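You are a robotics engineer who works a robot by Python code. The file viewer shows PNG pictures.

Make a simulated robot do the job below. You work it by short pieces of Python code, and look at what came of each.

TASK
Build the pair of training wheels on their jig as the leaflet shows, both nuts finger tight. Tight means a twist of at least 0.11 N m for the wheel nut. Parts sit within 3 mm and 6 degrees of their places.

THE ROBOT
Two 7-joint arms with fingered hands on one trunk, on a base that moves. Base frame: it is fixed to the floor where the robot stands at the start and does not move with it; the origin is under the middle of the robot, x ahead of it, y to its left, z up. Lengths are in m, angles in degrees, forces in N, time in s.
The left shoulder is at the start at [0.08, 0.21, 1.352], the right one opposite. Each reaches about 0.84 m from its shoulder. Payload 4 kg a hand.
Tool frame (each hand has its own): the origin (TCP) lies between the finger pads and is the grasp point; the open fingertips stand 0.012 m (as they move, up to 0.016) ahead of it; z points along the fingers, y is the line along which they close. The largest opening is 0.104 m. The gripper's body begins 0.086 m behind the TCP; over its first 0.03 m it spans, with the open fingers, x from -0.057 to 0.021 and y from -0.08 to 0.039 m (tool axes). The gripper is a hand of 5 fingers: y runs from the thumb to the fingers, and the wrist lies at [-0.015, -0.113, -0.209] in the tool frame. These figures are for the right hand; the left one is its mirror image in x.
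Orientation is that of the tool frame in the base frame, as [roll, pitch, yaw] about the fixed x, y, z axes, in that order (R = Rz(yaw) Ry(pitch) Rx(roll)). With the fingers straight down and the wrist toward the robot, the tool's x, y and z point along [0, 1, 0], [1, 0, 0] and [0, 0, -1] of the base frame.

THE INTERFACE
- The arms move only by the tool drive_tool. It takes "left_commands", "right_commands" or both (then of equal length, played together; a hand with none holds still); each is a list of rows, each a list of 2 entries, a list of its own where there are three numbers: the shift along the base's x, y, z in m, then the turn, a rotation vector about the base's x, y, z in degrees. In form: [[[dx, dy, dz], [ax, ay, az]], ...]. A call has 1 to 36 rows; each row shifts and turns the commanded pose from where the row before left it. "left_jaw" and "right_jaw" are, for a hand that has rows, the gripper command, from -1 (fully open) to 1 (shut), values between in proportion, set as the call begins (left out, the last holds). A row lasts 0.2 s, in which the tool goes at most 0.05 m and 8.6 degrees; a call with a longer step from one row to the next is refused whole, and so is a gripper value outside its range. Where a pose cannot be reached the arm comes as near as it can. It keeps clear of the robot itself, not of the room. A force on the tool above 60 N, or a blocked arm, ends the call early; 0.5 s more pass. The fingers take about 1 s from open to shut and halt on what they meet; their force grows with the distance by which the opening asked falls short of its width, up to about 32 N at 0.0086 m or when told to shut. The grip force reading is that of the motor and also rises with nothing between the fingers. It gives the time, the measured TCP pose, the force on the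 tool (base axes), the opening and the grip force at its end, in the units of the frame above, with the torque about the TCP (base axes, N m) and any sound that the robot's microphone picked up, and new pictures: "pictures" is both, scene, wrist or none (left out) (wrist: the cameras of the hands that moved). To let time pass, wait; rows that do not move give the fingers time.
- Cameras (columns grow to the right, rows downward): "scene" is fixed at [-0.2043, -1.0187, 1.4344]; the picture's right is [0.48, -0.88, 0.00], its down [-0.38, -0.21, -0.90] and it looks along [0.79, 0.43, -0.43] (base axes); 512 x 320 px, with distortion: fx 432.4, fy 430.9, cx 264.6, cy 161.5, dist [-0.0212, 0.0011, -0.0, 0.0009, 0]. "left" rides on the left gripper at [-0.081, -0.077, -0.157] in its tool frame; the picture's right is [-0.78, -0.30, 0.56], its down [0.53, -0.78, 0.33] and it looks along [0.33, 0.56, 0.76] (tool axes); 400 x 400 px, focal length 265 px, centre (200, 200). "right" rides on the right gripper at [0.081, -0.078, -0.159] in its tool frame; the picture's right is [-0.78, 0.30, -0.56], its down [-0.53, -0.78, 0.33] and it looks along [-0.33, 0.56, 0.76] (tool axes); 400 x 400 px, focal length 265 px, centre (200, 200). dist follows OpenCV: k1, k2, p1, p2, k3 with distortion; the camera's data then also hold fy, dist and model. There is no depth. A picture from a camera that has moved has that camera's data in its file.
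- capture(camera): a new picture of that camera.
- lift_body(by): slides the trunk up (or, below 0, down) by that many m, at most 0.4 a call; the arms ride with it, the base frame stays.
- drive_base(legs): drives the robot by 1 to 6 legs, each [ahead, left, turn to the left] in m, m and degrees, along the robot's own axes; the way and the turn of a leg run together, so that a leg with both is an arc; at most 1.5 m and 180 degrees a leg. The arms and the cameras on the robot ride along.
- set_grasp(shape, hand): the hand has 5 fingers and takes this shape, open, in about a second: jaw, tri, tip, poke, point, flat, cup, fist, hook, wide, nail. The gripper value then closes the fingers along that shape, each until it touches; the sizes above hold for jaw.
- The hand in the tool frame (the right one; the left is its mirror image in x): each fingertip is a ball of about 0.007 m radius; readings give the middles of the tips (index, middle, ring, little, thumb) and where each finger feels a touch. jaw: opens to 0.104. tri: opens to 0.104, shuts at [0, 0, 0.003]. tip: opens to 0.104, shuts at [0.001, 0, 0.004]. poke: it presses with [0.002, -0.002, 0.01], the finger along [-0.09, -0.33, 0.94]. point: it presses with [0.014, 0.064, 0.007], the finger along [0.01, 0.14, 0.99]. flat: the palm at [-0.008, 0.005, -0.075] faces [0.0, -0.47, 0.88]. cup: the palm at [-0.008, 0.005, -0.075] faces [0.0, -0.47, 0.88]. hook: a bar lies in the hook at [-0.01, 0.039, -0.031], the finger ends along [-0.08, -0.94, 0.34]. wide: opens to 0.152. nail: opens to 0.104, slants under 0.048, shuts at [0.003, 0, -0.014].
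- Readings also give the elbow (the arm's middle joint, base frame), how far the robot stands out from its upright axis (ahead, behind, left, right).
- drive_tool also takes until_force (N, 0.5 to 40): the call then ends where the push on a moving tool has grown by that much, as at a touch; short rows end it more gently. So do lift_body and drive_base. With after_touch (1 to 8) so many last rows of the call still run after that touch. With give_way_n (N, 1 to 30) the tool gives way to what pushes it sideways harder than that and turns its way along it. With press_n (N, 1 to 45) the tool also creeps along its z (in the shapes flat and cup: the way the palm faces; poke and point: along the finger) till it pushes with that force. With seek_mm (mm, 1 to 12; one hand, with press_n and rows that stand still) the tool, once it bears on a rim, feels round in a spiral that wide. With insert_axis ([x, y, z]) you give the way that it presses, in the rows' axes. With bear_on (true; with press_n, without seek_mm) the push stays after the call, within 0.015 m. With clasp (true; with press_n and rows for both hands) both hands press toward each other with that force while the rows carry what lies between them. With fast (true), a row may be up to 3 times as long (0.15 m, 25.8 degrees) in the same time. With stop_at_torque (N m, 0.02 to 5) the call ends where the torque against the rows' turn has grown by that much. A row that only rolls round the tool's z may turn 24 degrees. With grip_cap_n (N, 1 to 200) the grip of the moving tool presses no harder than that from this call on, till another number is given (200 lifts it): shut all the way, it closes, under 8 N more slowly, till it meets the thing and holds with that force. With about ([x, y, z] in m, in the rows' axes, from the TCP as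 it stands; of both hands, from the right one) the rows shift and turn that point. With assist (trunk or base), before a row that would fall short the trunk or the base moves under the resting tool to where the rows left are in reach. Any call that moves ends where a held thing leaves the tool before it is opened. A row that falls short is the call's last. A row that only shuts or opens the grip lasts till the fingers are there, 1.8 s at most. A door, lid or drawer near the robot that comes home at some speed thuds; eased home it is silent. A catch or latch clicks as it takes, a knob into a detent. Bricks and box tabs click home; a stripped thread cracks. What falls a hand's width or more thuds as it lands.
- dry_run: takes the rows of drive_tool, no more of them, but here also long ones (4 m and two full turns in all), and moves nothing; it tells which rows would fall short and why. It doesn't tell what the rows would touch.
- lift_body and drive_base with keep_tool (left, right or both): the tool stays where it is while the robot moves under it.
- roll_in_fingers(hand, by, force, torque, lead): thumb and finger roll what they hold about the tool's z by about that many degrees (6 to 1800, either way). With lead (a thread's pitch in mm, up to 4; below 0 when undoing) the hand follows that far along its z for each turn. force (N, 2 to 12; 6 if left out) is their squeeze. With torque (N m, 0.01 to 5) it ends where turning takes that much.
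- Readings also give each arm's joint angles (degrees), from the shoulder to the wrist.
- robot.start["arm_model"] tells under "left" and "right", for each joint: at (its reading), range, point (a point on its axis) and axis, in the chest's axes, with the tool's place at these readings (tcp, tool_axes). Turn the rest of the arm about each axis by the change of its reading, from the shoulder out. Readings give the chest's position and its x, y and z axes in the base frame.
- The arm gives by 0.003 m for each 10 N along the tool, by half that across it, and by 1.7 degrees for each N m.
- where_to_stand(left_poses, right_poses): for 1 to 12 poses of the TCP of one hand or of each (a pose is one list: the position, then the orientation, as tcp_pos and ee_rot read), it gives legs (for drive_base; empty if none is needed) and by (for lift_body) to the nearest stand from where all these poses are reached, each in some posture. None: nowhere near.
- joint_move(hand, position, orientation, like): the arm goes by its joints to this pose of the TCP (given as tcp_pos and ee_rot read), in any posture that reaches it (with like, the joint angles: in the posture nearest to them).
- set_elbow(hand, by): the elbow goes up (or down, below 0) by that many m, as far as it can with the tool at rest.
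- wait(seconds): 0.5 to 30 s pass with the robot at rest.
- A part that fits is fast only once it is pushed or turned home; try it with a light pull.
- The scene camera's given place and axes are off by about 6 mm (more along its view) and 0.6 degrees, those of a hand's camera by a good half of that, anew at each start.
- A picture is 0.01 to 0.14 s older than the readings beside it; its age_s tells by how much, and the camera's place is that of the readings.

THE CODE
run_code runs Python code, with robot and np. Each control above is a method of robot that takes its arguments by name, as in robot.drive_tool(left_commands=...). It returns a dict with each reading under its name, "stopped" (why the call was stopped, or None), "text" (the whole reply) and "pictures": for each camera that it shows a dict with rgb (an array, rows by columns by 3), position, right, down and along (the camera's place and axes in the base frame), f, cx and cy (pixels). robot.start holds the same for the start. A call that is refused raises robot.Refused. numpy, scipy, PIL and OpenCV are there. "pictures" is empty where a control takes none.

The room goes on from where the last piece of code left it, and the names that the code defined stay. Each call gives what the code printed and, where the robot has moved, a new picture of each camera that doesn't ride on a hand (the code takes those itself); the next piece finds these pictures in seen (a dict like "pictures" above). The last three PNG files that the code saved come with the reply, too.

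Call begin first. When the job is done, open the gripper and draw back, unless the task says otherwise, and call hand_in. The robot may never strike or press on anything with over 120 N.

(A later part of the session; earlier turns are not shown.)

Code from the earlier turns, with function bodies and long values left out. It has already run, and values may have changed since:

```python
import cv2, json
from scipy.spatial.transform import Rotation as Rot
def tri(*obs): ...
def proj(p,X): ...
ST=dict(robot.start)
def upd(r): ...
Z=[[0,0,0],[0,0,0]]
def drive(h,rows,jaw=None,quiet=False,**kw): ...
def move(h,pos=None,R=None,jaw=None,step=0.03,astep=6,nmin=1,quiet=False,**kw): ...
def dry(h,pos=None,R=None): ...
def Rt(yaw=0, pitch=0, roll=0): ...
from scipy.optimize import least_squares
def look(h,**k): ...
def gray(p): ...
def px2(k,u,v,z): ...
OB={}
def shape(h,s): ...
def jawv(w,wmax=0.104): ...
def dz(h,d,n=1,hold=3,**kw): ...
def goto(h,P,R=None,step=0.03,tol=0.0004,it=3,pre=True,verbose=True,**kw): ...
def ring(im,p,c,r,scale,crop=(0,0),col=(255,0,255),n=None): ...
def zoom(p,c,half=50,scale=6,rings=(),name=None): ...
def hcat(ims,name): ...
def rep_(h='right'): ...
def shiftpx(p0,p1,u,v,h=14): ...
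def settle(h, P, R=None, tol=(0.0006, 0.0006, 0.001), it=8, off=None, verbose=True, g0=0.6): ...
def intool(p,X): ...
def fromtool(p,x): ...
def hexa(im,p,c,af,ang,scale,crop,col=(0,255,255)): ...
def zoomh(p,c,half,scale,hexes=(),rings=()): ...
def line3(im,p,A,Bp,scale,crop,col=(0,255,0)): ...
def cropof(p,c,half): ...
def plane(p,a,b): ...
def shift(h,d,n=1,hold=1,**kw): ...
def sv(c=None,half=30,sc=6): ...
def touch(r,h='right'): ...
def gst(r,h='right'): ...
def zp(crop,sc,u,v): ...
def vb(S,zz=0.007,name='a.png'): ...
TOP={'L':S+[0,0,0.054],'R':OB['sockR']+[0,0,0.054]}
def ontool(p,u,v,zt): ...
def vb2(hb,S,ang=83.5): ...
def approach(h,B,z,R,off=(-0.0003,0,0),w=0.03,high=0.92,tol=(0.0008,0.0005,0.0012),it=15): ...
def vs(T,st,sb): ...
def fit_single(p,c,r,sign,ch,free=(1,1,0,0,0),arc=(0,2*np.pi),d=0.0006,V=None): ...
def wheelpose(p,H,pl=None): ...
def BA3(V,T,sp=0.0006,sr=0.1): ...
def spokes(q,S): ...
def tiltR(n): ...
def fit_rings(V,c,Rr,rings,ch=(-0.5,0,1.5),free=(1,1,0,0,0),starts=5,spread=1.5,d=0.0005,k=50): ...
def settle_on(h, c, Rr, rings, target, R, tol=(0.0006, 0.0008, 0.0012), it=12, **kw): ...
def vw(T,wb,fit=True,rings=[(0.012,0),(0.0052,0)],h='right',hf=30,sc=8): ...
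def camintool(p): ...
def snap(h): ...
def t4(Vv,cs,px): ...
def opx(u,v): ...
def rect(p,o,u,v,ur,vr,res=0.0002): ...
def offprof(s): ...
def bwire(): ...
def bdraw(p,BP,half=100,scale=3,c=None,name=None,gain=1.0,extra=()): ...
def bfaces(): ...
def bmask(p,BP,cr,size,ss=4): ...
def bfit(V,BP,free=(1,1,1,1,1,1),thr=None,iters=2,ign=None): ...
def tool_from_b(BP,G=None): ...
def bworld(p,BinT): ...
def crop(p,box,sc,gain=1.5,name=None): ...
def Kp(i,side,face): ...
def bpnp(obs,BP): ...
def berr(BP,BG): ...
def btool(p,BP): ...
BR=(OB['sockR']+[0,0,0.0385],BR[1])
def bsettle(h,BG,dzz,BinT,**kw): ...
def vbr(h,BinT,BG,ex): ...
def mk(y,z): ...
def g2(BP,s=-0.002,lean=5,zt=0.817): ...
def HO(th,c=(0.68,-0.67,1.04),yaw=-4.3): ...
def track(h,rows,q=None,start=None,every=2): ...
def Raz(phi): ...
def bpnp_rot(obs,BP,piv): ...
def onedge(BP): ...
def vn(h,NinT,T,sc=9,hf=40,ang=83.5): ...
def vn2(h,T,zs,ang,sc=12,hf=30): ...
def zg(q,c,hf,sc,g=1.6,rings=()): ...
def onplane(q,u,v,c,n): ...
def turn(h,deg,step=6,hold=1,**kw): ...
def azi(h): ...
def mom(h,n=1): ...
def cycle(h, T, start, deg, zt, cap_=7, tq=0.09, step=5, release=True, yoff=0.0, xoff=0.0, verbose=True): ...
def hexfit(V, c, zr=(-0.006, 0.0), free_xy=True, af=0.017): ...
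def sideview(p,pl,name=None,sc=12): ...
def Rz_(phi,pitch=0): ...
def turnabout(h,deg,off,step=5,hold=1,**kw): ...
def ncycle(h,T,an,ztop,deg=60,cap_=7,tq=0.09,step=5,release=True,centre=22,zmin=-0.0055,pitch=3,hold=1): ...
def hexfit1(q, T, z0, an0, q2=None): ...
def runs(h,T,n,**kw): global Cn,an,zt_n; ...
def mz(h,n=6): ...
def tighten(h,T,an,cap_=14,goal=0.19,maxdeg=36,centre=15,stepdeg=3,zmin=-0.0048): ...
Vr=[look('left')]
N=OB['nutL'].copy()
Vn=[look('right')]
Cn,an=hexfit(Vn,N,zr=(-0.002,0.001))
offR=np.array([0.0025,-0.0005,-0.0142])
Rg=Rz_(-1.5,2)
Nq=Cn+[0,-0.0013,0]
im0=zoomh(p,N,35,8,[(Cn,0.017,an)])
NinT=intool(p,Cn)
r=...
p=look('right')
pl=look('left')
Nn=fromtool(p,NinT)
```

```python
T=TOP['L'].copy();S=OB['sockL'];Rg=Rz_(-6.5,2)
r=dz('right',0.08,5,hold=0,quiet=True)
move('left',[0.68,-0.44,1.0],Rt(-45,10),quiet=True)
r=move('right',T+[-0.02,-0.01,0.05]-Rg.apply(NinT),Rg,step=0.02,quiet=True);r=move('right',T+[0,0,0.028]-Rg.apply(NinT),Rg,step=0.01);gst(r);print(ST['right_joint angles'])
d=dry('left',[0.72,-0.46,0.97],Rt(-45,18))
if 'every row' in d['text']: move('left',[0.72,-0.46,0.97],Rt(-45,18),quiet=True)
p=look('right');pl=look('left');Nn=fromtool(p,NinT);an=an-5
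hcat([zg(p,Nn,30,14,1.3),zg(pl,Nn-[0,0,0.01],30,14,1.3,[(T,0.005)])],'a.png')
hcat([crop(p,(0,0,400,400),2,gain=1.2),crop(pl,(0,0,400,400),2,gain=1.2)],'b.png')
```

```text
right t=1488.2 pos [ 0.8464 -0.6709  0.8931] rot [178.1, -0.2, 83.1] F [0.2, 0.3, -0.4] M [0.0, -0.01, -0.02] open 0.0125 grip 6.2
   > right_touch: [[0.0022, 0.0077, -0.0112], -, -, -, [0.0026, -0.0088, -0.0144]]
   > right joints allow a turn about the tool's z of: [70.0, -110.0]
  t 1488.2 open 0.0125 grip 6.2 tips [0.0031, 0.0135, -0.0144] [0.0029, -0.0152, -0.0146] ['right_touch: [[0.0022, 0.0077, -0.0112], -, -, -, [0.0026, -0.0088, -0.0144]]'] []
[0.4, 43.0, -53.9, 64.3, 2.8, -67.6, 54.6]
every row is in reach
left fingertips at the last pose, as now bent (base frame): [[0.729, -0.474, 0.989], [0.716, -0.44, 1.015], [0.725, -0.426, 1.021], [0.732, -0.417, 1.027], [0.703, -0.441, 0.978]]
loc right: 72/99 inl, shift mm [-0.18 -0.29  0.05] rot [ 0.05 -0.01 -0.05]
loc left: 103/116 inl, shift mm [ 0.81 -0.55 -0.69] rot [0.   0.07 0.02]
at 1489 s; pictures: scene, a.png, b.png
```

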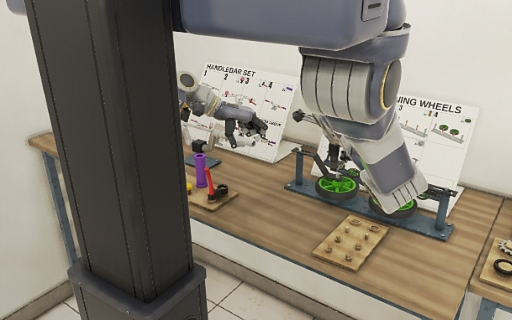

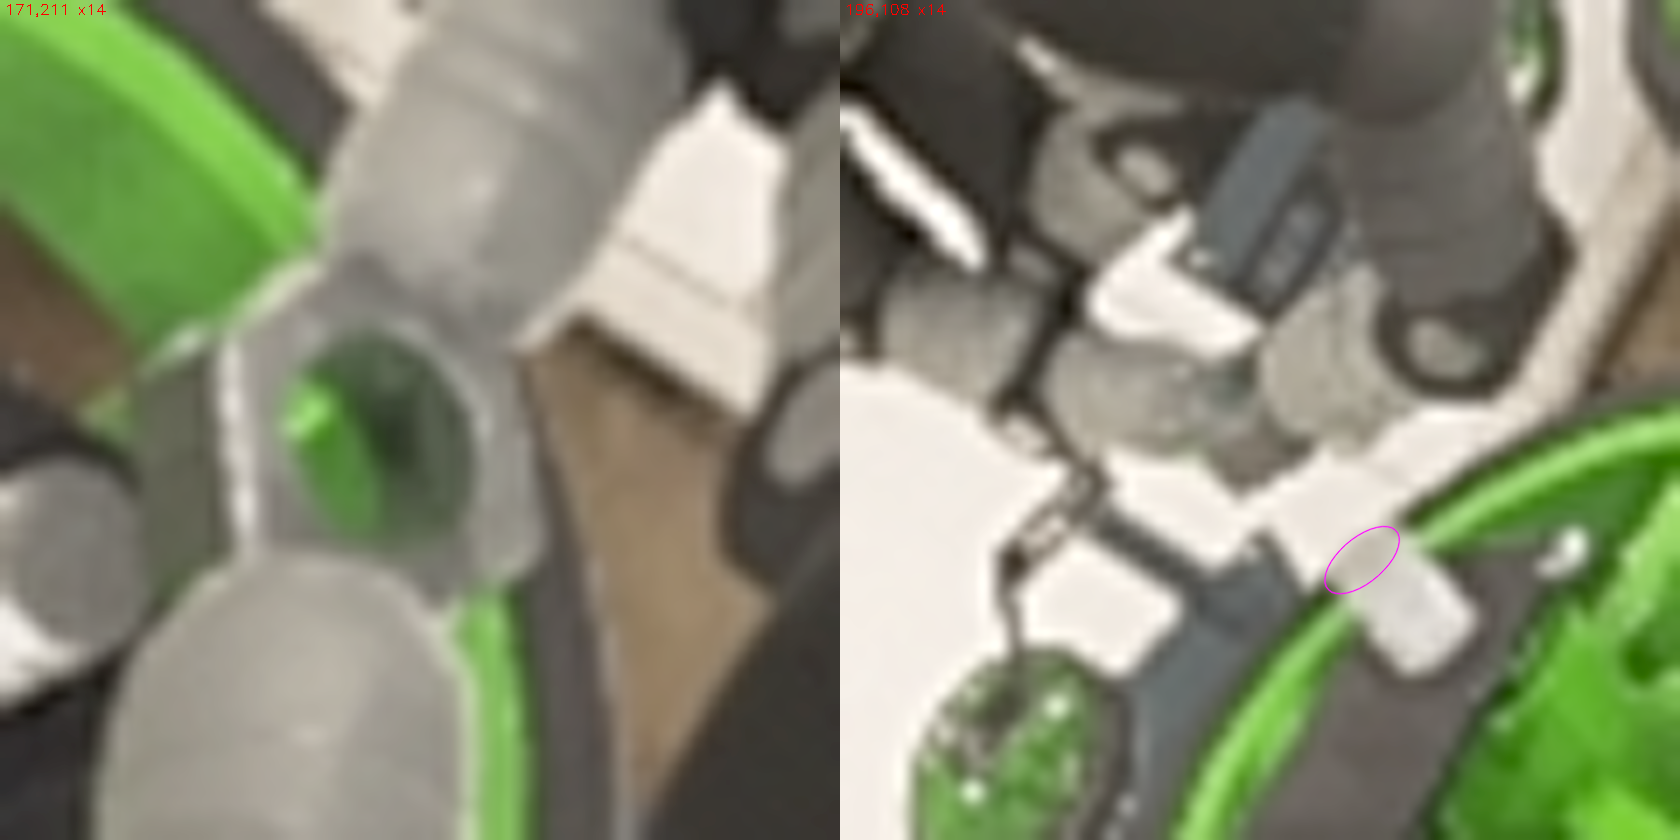

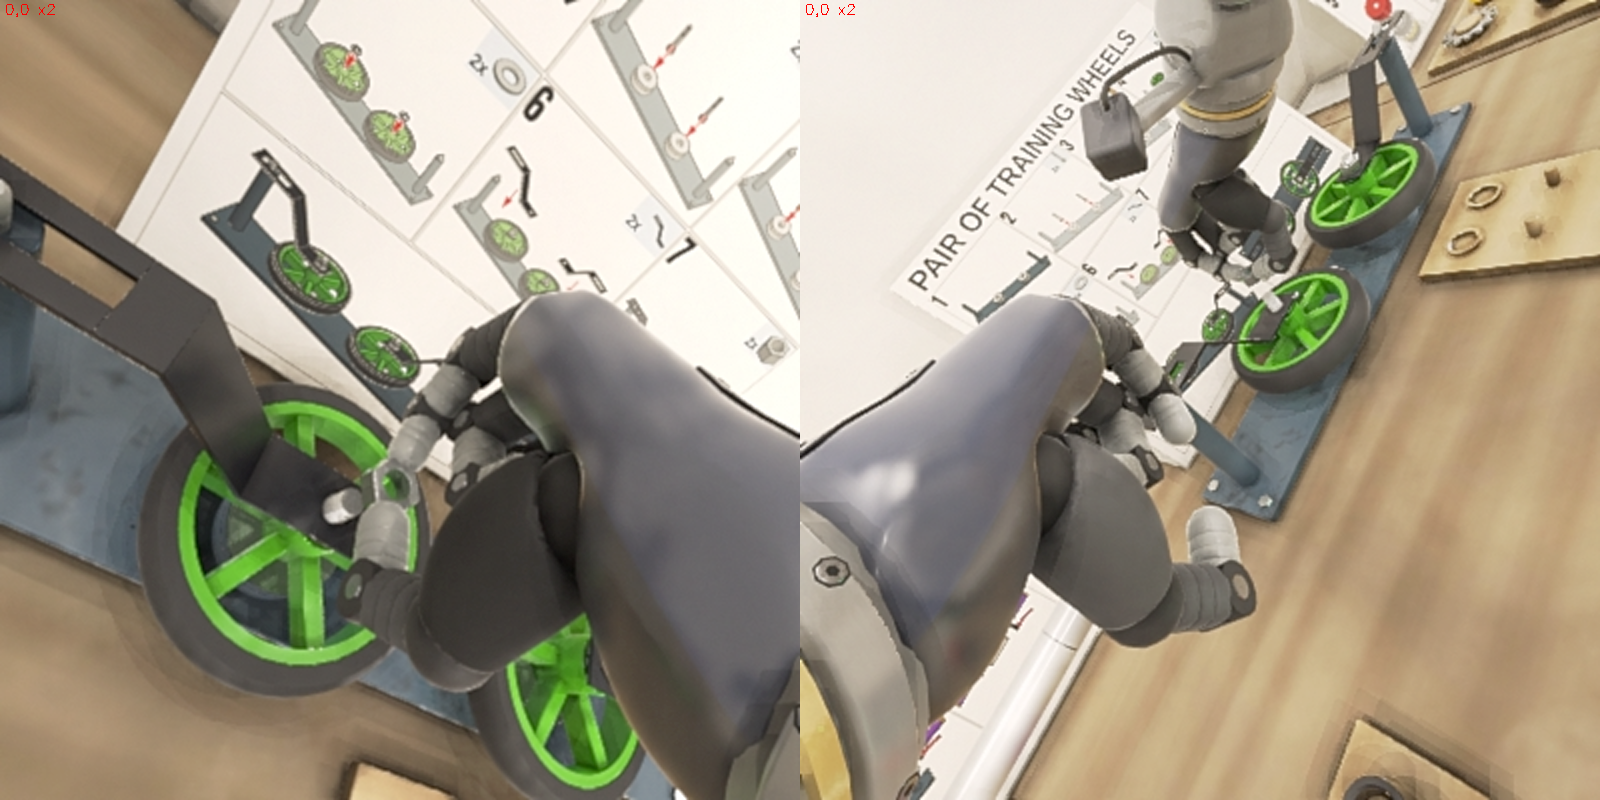

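```python
A=(171,211)
clk={'A':(228,335),'B':(247,555),'D':(543,560),'E':(520,352),'F':(335,255),'Ab':(130,385),'Bb':(147,595),'c':(378,440)}
Pc,Rc=p['tcpc'];rr=0.017/np.sqrt(3)
ang={'F':60,'A':0,'B':-60,'C':-120,'D':180,'E':120}
def npts(x):
    Rn_=Rot.from_rotvec(x[3:6],degrees=True);c=NinT+x[:3]/1000;out=[]
    for k in clk:
        v=np.zeros(3) if k=='c' else np.array([rr*np.cos(np.radians(ang[k[0]])),rr*np.sin(np.radians(ang[k[0]])),0.0084*(len(k)>1)])
        out.append(c+Rn_.apply(v))
    return np.array(out)
uv=np.array([zp(A,14,*clk[k]) for k in clk])
def res(x): return np.r_[(proj(p,Pc+Rc.apply(npts(x)))-uv).ravel(),x[2]*0.6,(NinT[1]*1000+x[1]+0.6)*0.6]
s=least_squares(res,np.zeros(6));print(np.round(s.x,1),np.round(s.fun,1))
NinT2=NinT+s.x[:3]/1000;RnT=Rot.from_rotvec(s.x[3:],degrees=True);print(NinT2,'axis in base',Rc.apply(RnT.apply([0,0,1])))
def nutdraw(q,Pc,Rc,c,RnT,hf=30,sc=14,ctr=None):
    C=Pc+Rc.apply(c);Rn_=Rc*RnT;ctr=C if ctr is None else ctr;im=zg(q,ctr,hf,sc,1.3,[(T,0.005)]);cr=cropof(q,ctr,hf)
    for zz,col in ((0,(0,255,255)),(0.0084,(255,255,0))):
        for r_,n in ((rr,6),(0.005,24)):
            th=np.linspace(0,2*np.pi,n+1);P=C+Rn_.apply(np.c_[r_*np.cos(th),r_*np.sin(th),0*th+zz])
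            cv2.polylines(im,[np.round(((proj(q,P)-cr+0.5)*sc-0.5)*8).astype(np.int32)],False,col,1,cv2.LINE_AA,3)
    return im
hcat([nutdraw(p,Pc,Rc,NinT2,RnT),nutdraw(pl,Pc,Rc,NinT2,RnT)],'a.png')
```

```text
[ 1.4 -1.5  0.8  5.5  0.5  1.9] [-0.6  0.   0.1 -0.3  0.2 -0.3 -0.5  0.1  1.5 -0.8 -0.8  0.4 -0.2  0.2
  0.5  0.5  0.5 -0.3]
[ 0.0039 -0.0011 -0.0159] axis in base [-0.0592  0.0214 -0.998 ]
at 1489 s; pictures: a.png
```

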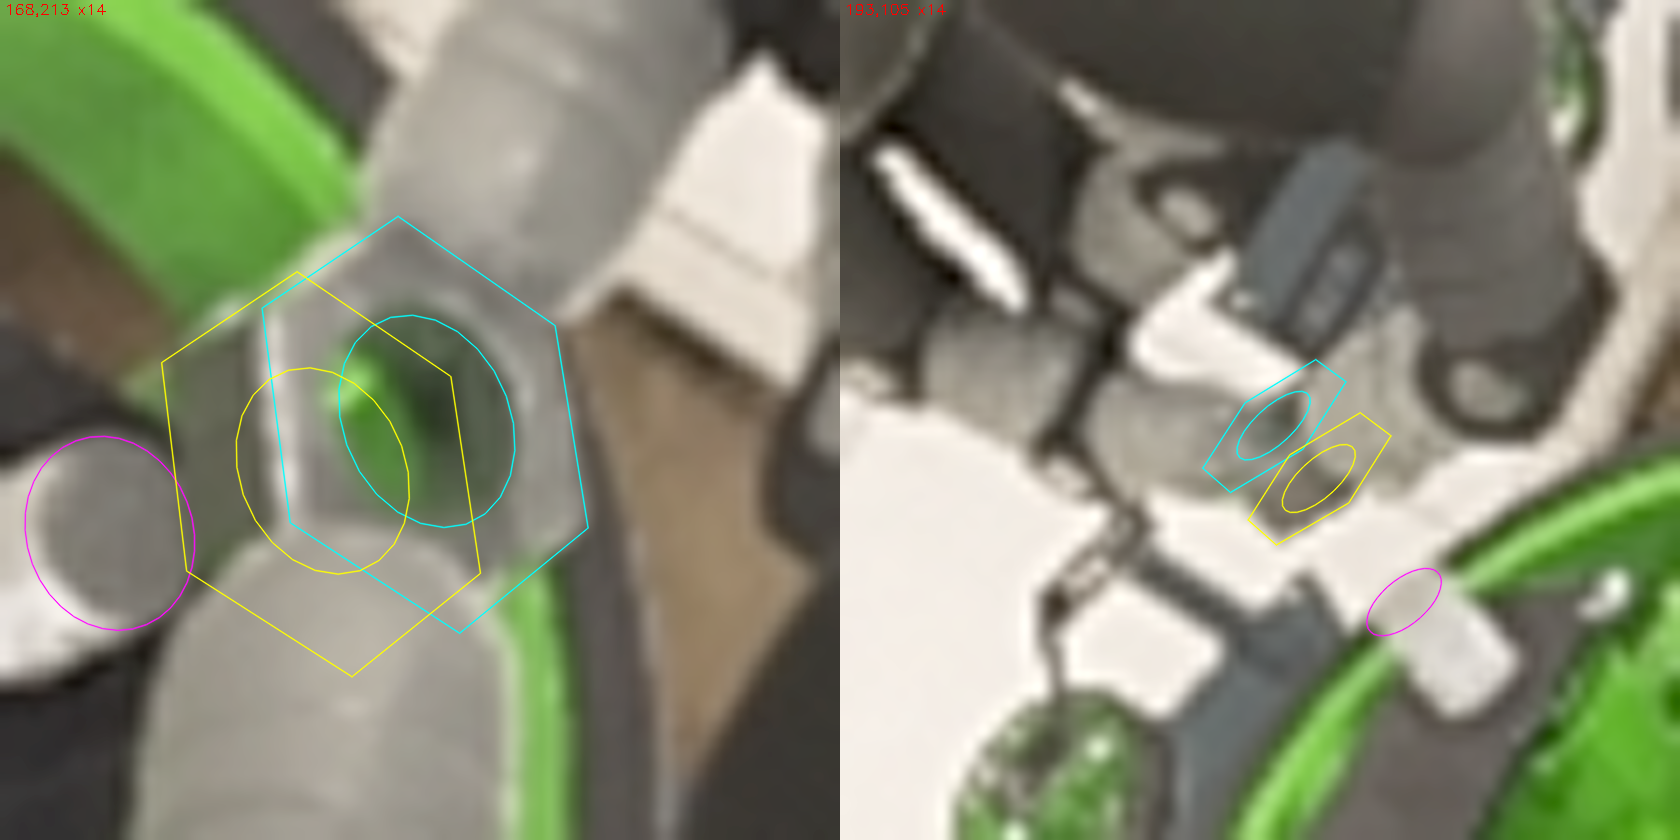

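```python
crl=cropof(pl,Pc+Rc.apply(NinT2),30);print(crl)
Xn,e=tri((p,*zp(A,14,380,440)),(pl,*zp(crl,14,424,413)));NinT3=intool(p,Xn);print(NinT3,e)
NinT3=0.4*NinT2+0.6*NinT3
offN=NinT3+RnT.apply([0,0,0.0084]);Rg=Rz_(-6.5,4.5)
p=settle('right',T+[0,0,0.0025],Rg,tol=(0.0004,0.0004,0.001),off=offN,it=12)
pl=look('left');Pc,Rc=p['tcpc'];im0=[nutdraw(p,Pc,Rc,NinT3,RnT,30,8,T),nutdraw(pl,Pc,Rc,NinT3,RnT,20,12,T)]
r=drive('right',[Z]*6,press_n=2);gst(r)
p=look('right');pl=look('left');Pc,Rc=p['tcpc'];print('nut bottom - tip',(fromtool(p,offN)-T)*1000)
hcat(im0+[nutdraw(p,Pc,Rc,NinT3,RnT,30,8,T),nutdraw(pl,Pc,Rc,NinT3,RnT,20,12,T)],'a.png')
```

```text
[193 105]
[ 0.0055 -0.0027 -0.0189] [0.00035500315031868144, 0.0003550031503188609]
settle right [ 0.8479 -0.6708  0.8741] [ 0.2  0.1 -0.1] loc [[1.8, -0.2, -18.6], [0.4, 0.0, 0.1], [-0.4, -0.4, -0.8], [-0.1, -0.6, -1.7], [0.5, -1.2, -1.3], [0.4, -0.5, -0.1], [0.8, -0.4, -0.5], [-0.0, -0.4, -0.2]]
loc left: 101/116 inl, shift mm [ 0.53 -0.29 -0.02] rot [ 0.04 -0.07 -0.  ]
right t=1495.6 pos [ 0.8479 -0.6715  0.8714] rot [175.4, 0.1, 83.7] F [-0.2, 0.8, 0.6] M [0.03, -0.01, 0.02] open 0.0126 grip 5.9
   > left_mean force: [-0.11, 0.09, -0.19]
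   > right_mean force: [-0.58, 0.24, 0.57]
   > right_touch: [[0.0016, 0.0076, -0.0124], -, -, -, [0.0015, -0.0089, -0.0128]]
   > right joints allow a turn about the tool's z of: [70.0, -100.0]
  t 1495.6 open 0.0126 grip 5.9 tips [0.0031, 0.0135, -0.0144] [0.002, -0.0151, -0.0149] ['right_touch: [[0.0016, 0.0076, -0.0124], -, -, -, [0.0015, -0.0089, -0.0128]]'] ['right_mean force: [-0.58, 0.24, 0.57]']
loc right: 71/100 inl, shift mm [ 0.15  0.31 -0.5 ] rot [0.03 0.03 0.1 ]
loc left: 110/126 inl, shift mm [ 0.53 -0.27 -0.03] rot [ 0.05 -0.07 -0.01]
nut bottom - tip [0.4306 0.1308 0.6394]
at 1496 s; pictures: scene, a.png
```

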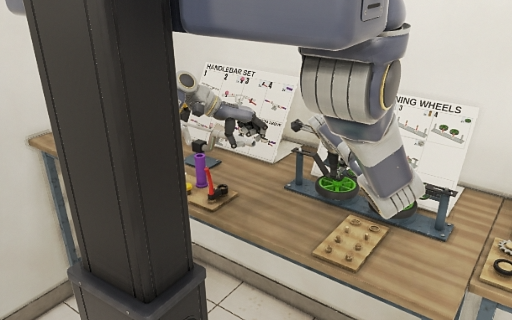

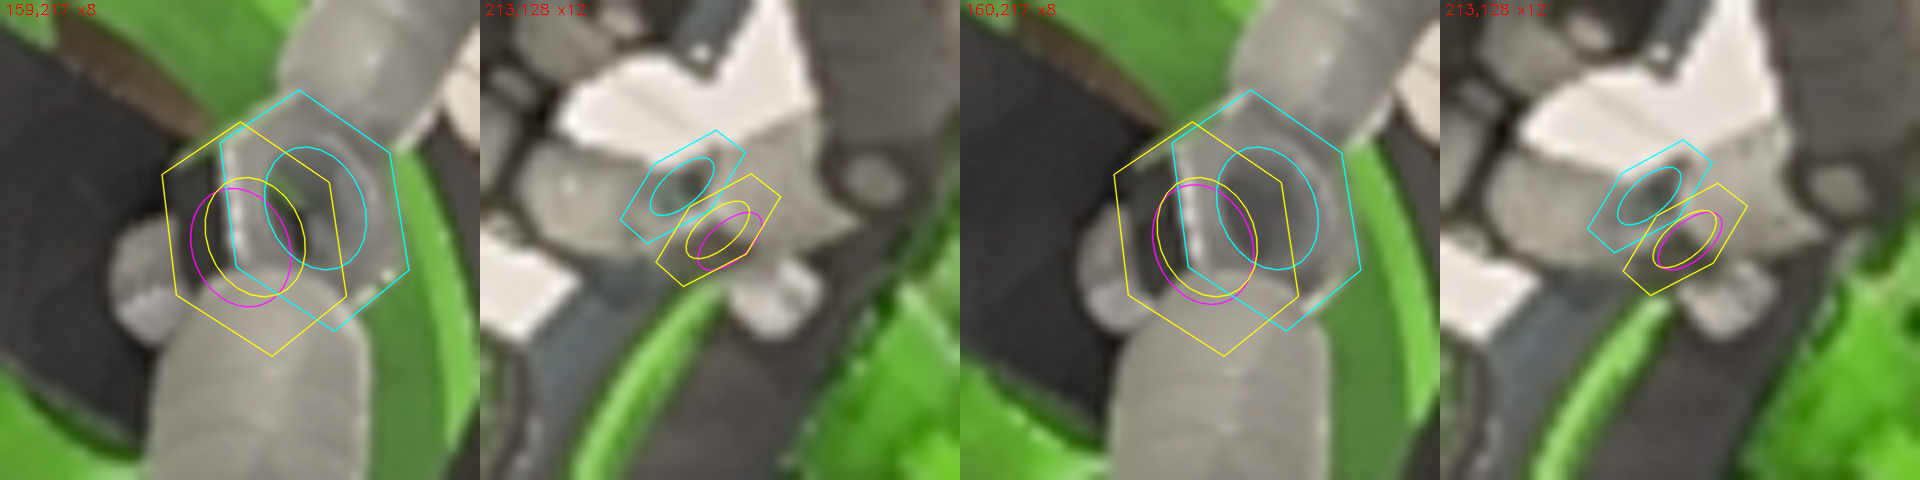

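```python
h='right';T=np.array(TOP['L']);S=np.array(OB['sockL'])
q=look('right',verbose=False);q2=look('left',verbose=False)
print(T,S,q.get('tcpc'),q['tcp'])
hcat([zg(q,T,40,11,1.3),zg(q2,T,28,15.7,1.3)[:880,:880] if False else cv2.resize(zg(q2,T,28,16,1.3),(880,880))],'a.png')
print(ST['right_fingertips'],ST['right_opening'])
```

```text
[ 0.8448 -0.6658  0.8805] [ 0.8448 -0.6658  0.8265] (array([ 0.8482, -0.671 ,  0.8722]), Rotation.from_matrix(array([[ 0.1101,  0.9908,  0.0787],
                            [ 0.9939, -0.1095, -0.0118],
                            [-0.0031,  0.0795, -0.9968]]))) (array([ 0.8481, -0.6716,  0.8726]), Rotation.from_matrix(array([[ 0.1119,  0.9905,  0.0797],
                            [ 0.9937, -0.1113, -0.0122],
                            [-0.0032,  0.0805, -0.9967]])))
[[0.0031, 0.0135, -0.0144], [-0.0091, -0.0025, -0.0583], [-0.0247, -0.0041, -0.0671], [-0.0374, -0.0067, -0.0701], [0.002, -0.0151, -0.0149]] 0.0126
at 1496 s; pictures: a.png
```

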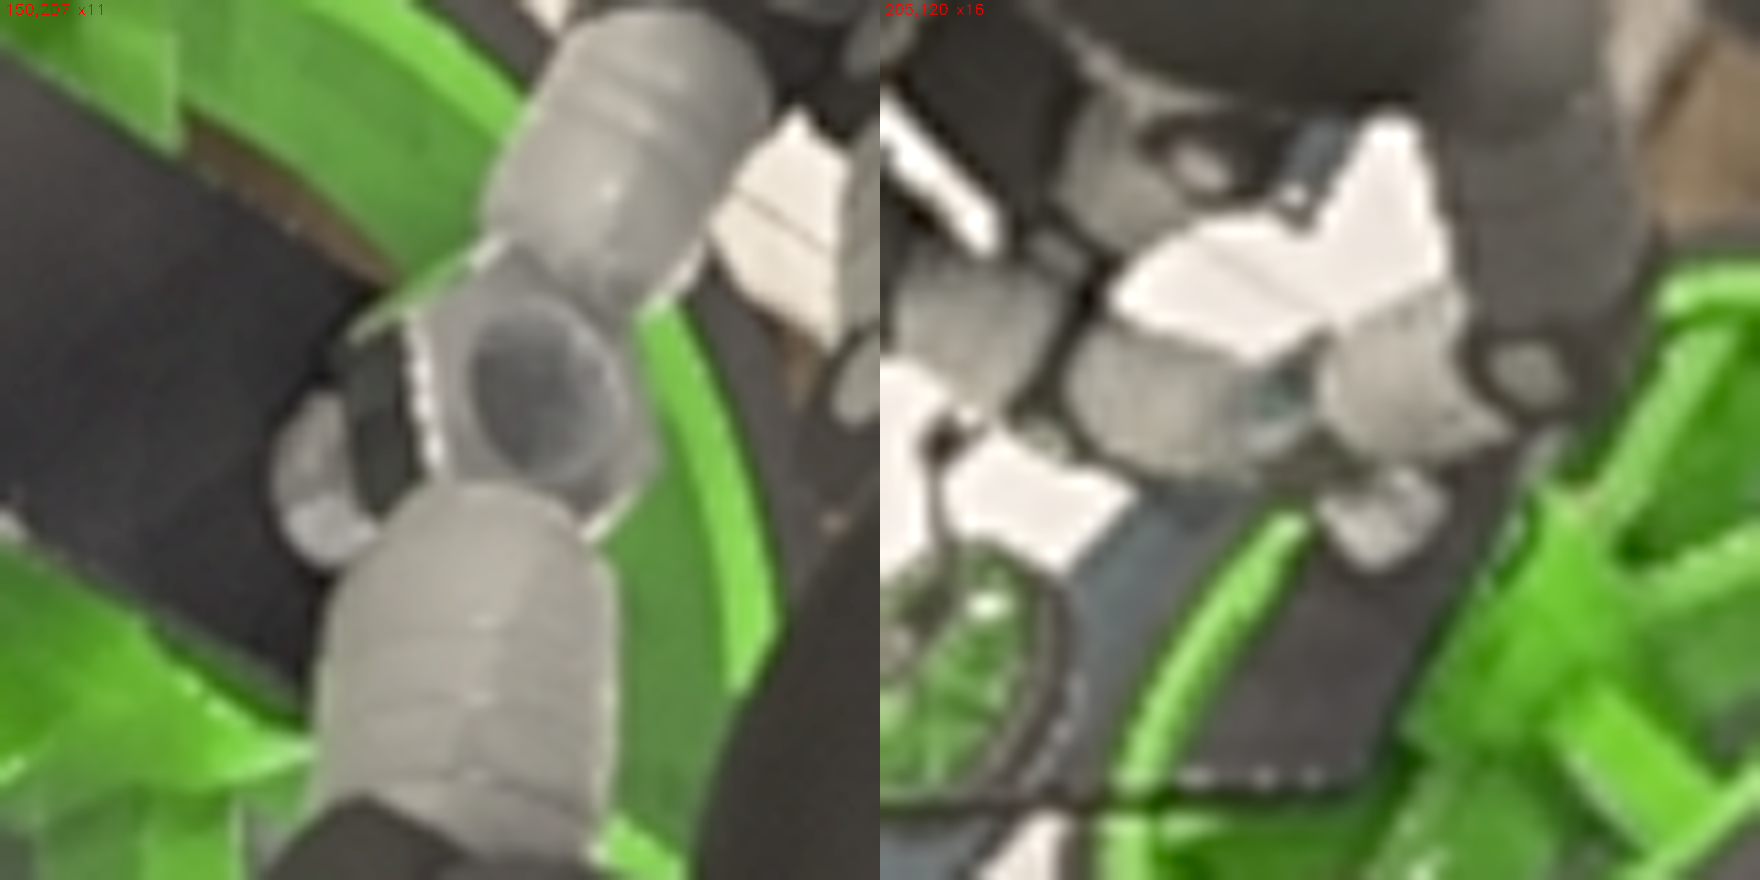

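```python
Pc,Rc=q.get('tcpc',q['tcp'])
print(NinT3,offN,RnT.as_euler('xyz',degrees=True),rr)
print('nut bottom - T',(Pc+Rc.apply(offN)-T)*1000, 'NinT3',(Pc+Rc.apply(NinT3)-T)*1000)
im1=nutdraw(q,Pc,Rc,offN,RnT,hf=26,sc=17,ctr=T)
im2=nutdraw(q2,Pc,Rc,offN,RnT,hf=17,sc=26,ctr=T)
hcat([im1,im2],'a.png')
print(q2['position'],q['position'])
```

```text
[ 0.0049 -0.0021 -0.0177] [ 0.005  -0.0029 -0.0093] [5.4714 0.3756 1.959 ] 0.009814954576223639
nut bottom - T [0.2851 0.1722 0.7476] NinT3 [0.4092 0.1021 9.1464]
[ 0.575  -0.4072  1.1015] [ 0.7714 -0.5865  1.0206]
at 1496 s; pictures: a.png
```

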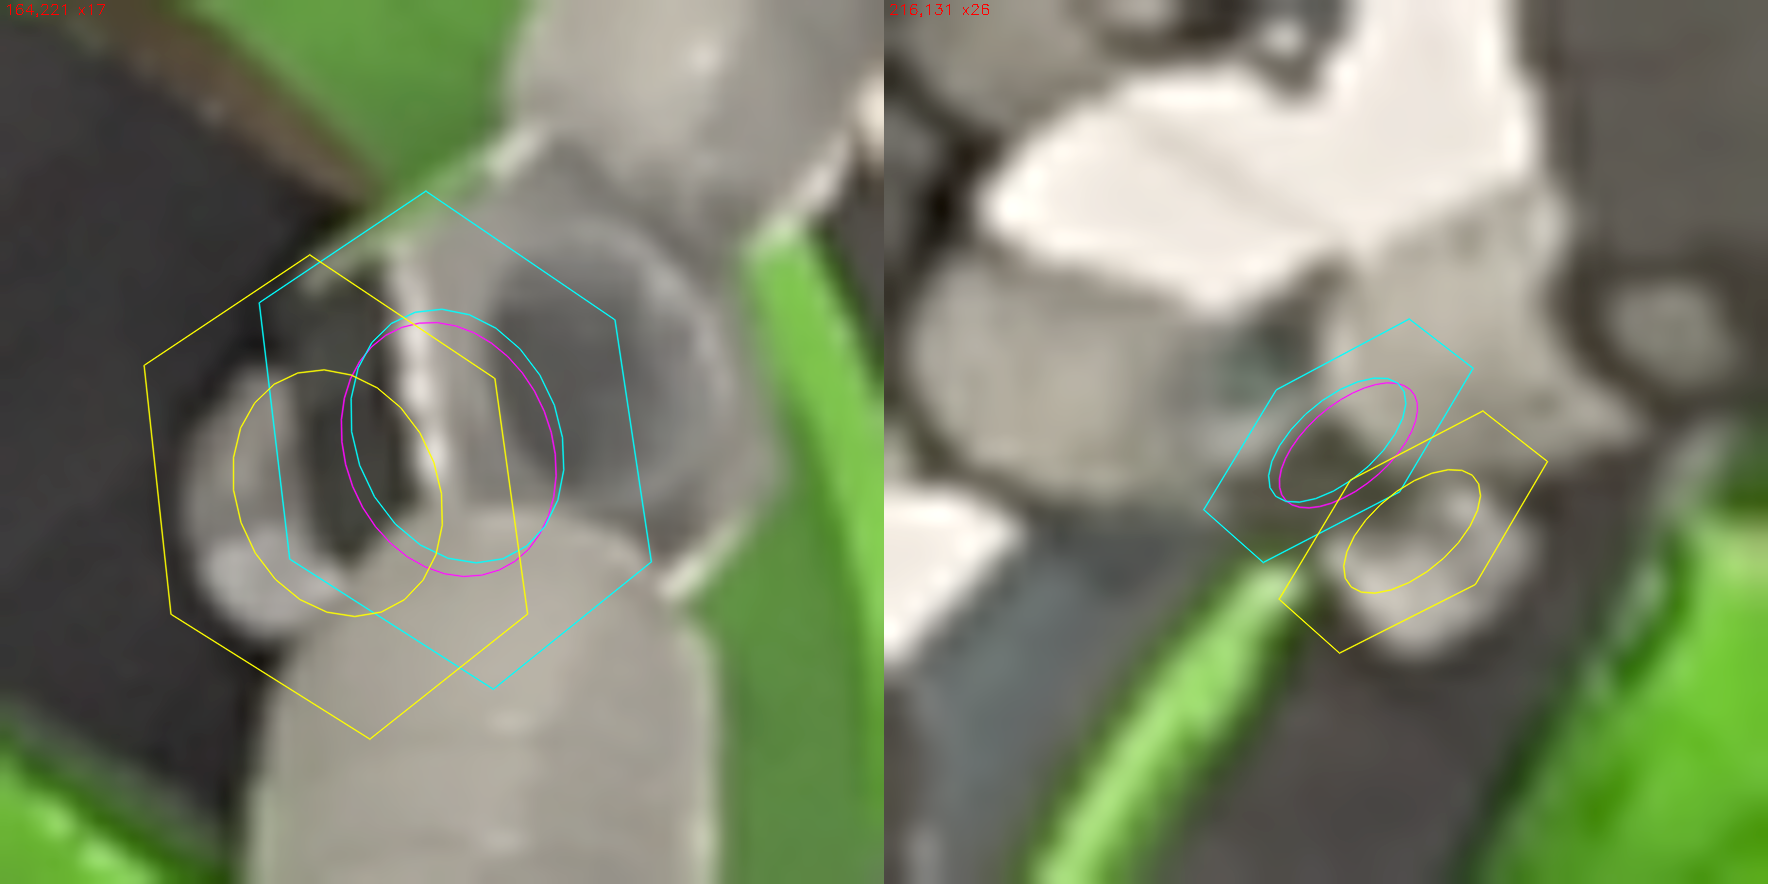

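```python
im1=nutdraw(q,Pc,Rc,NinT3,RnT,hf=26,sc=17,ctr=T)
im2=nutdraw(q2,Pc,Rc,NinT3,RnT,hf=17,sc=26,ctr=T)
hcat([im1,im2],'a.png')
```

```text
at 1496 s; pictures: a.png
```

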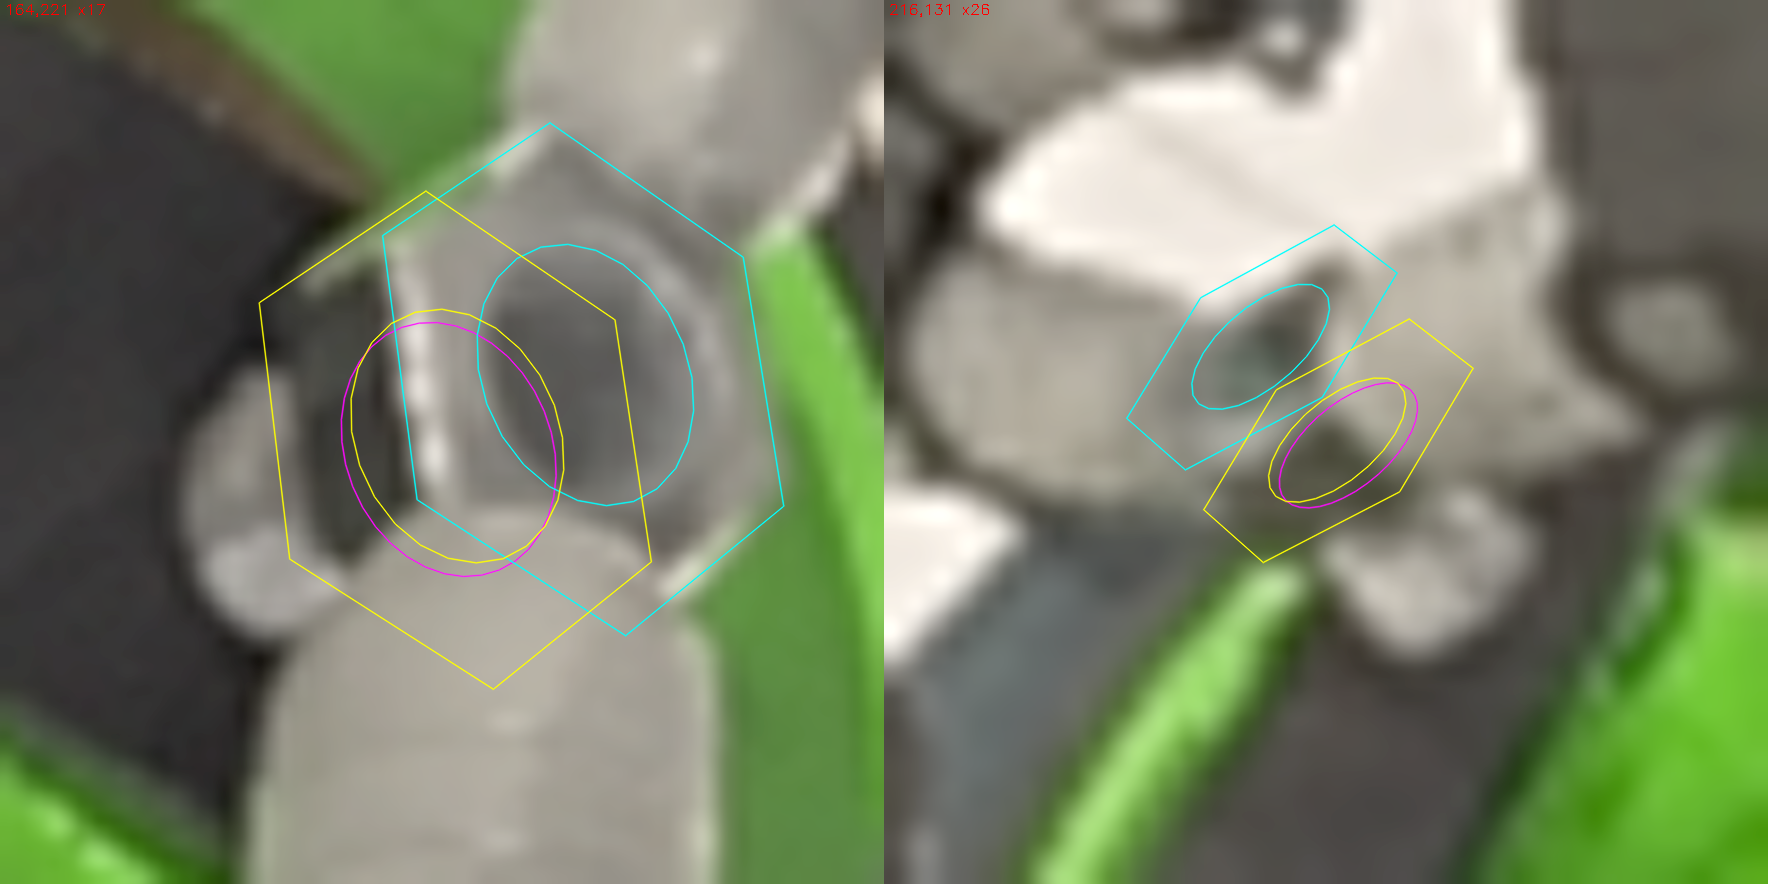

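```python
qa=q
r=dz('right',0.004,n=2,hold=3)
q=look('right',verbose=False);q2=look('left',verbose=False)
Pc,Rc=q.get('tcpc',q['tcp'])
print('nut bottom - T',(Pc+Rc.apply(offN)-T)*1000)
def boltdraw(im,q,T,ctr,hf,sc,zs=(0,-0.0135),r_=0.005):
    cr=cropof(q,ctr,hf);th=np.linspace(0,2*np.pi,37)
    for z in zs:
        P=T+np.c_[r_*np.cos(th),r_*np.sin(th),0*th+z]
        cv2.polylines(im,[np.round(((proj(q,P)-cr+0.5)*sc-0.5)*8).astype(np.int32)],False,(255,0,0),1,cv2.LINE_AA,3)
    return im
im1=boltdraw(nutdraw(q,Pc,Rc,NinT3,RnT,hf=26,sc=17,ctr=T),q,T,T,26,17)
im2=zg(q,T,26,17,1.3)
hcat([im1,im2],'a.png')
im1=boltdraw(nutdraw(q2,Pc,Rc,NinT3,RnT,hf=17,sc=26,ctr=T),q2,T,T,17,26)
hcat([im1,zg(q2,T,17,26,1.3)],'b.png')
```

```text
right t=1496.7 pos [ 0.8491 -0.6714  0.8754] rot [175.4, 0.2, 83.6] F [0.9, -0.1, -0.1] M [-0.01, 0.0, -0.02] open 0.0125 grip 6.1
   > left_mean force: [0.06, 0.01, 0.2]
   > right_mean force: [-0.1, 0.07, 0.1]
   > right_touch: [[0.002, 0.0077, -0.0113], -, -, -, [0.002, -0.0093, -0.0131]]
   > right joints allow a turn about the tool's z of: [70.0, -110.0]
nut bottom - T [ 0.5537 -0.3691  3.2754]
at 1497 s; pictures: scene, a.png, b.png
```

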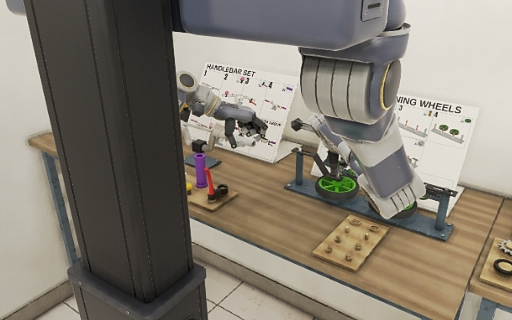

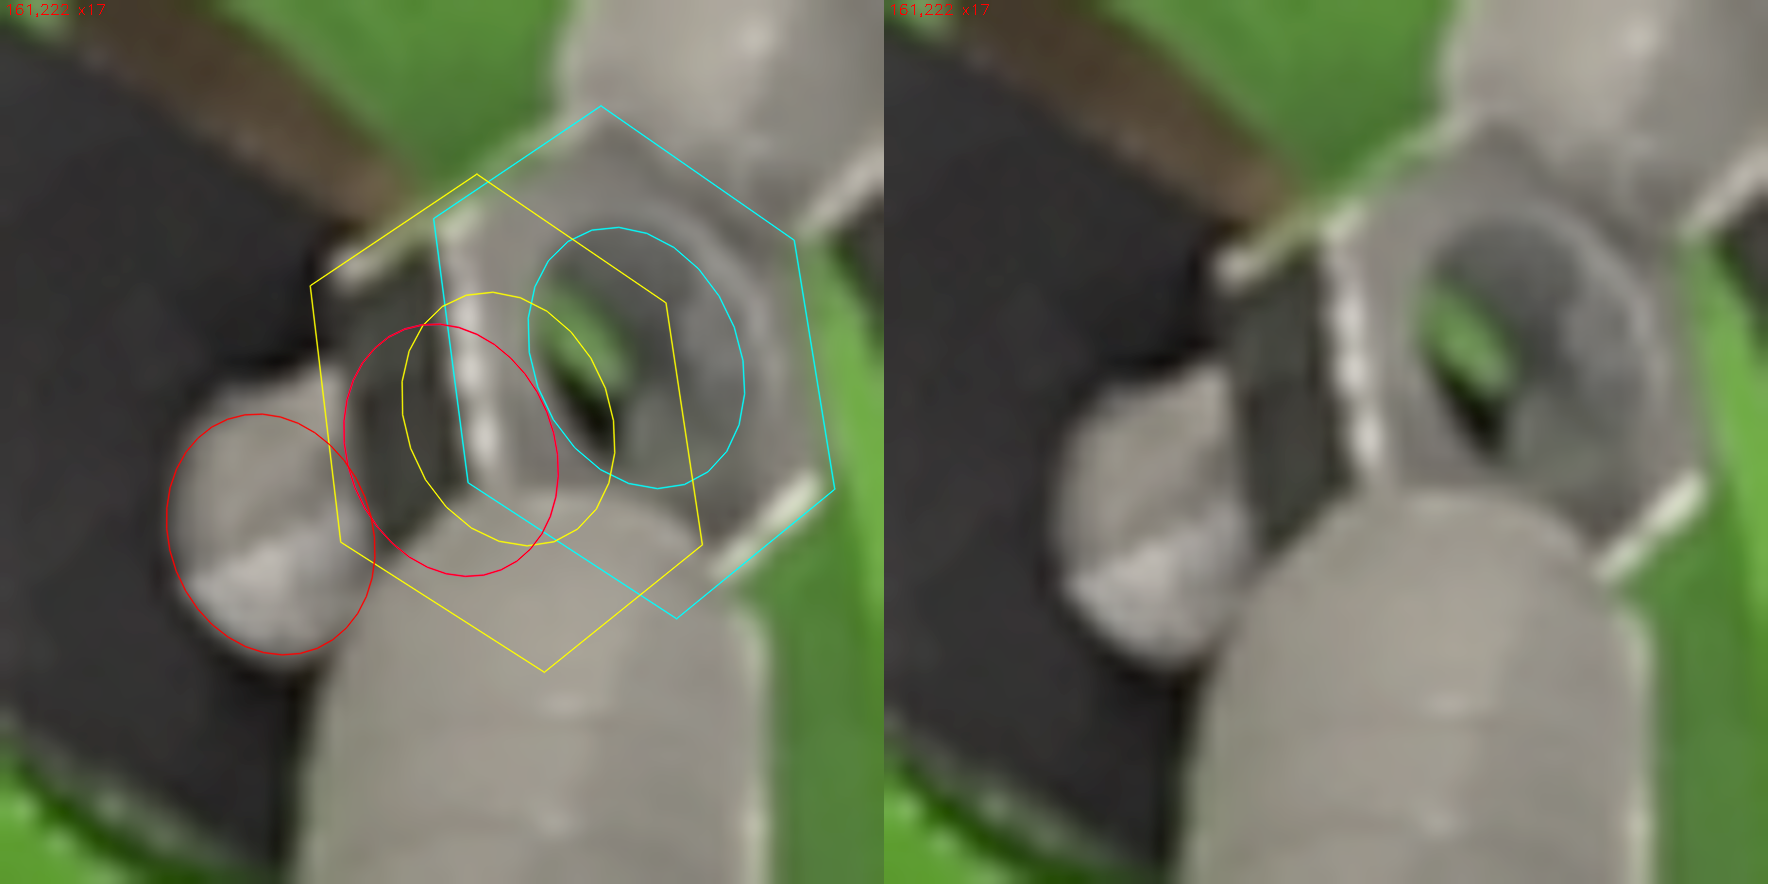

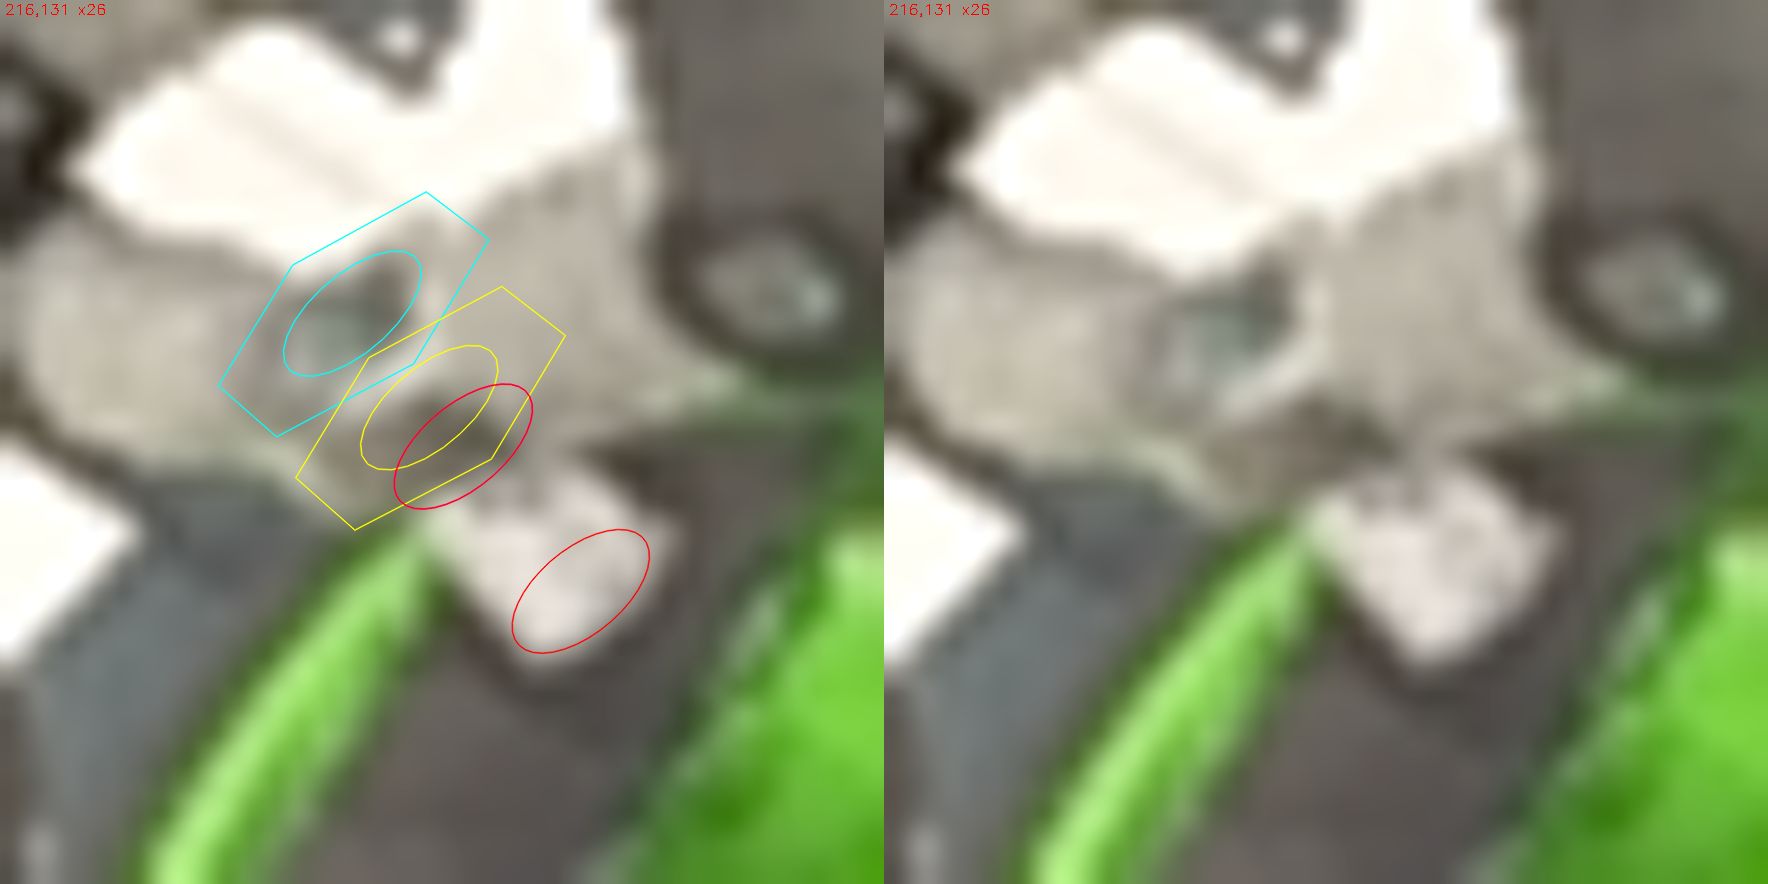

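```python
Rn=Rz_(-6.5,4.5)
q=settle('right',T+[-0.0005,0.0011,0.0022],Rn,tol=(0.0003,0.0003,0.0005),off=offN,it=10)
ims=[]
for k in range(4):
    r=dz('right',-0.001,n=1,hold=3,quiet=True)
    q=look('right',verbose=False);Pc,Rc=q.get('tcpc',q['tcp'])
    print('nut bottom - T',np.round((Pc+Rc.apply(offN)-T)*1000,1),ST['right_mean force'],ST['right_opening'],ST['right_fingertips'][0],ST['right_fingertips'][4])
    ims.append(boltdraw(nutdraw(q,Pc,Rc,NinT3,RnT,hf=24,sc=10,ctr=T),q,T,T,24,10))
    if ST['right_mean force'][2]>1.3: break
hcat(ims,'a.png')
```

```text
settle right [ 0.8471 -0.6703  0.8738] [-0.1 -0.   0.2] loc [[-1.0, 1.4, -1.1], [-0.5, 0.3, -1.4], [-0.1, 1.0, 0.4], [-0.2, 0.6, -0.9], [0.2, 0.2, -0.2]]
nut bottom - T [-1.   0.6  1.5] [0.01, 0.15, -0.05] 0.0125 [0.0031, 0.0131, -0.0129] [0.002, -0.0151, -0.0149]
nut bottom - T [-1.   0.6  0.3] [-0.58, 0.15, -0.27] 0.0123 [0.0024, 0.0126, -0.0144] [0.0027, -0.0144, -0.0153]
nut bottom - T [-0.8  0.6 -0.3] [-0.73, 0.21, 0.15] 0.0123 [0.0024, 0.0126, -0.0144] [0.0027, -0.0144, -0.0153]
nut bottom - T [-0.7  0.7 -1.2] [-0.47, 0.16, 0.31] 0.0123 [0.0024, 0.0126, -0.0144] [0.0027, -0.0144, -0.0153]
at 1503 s; pictures: scene, a.png
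```

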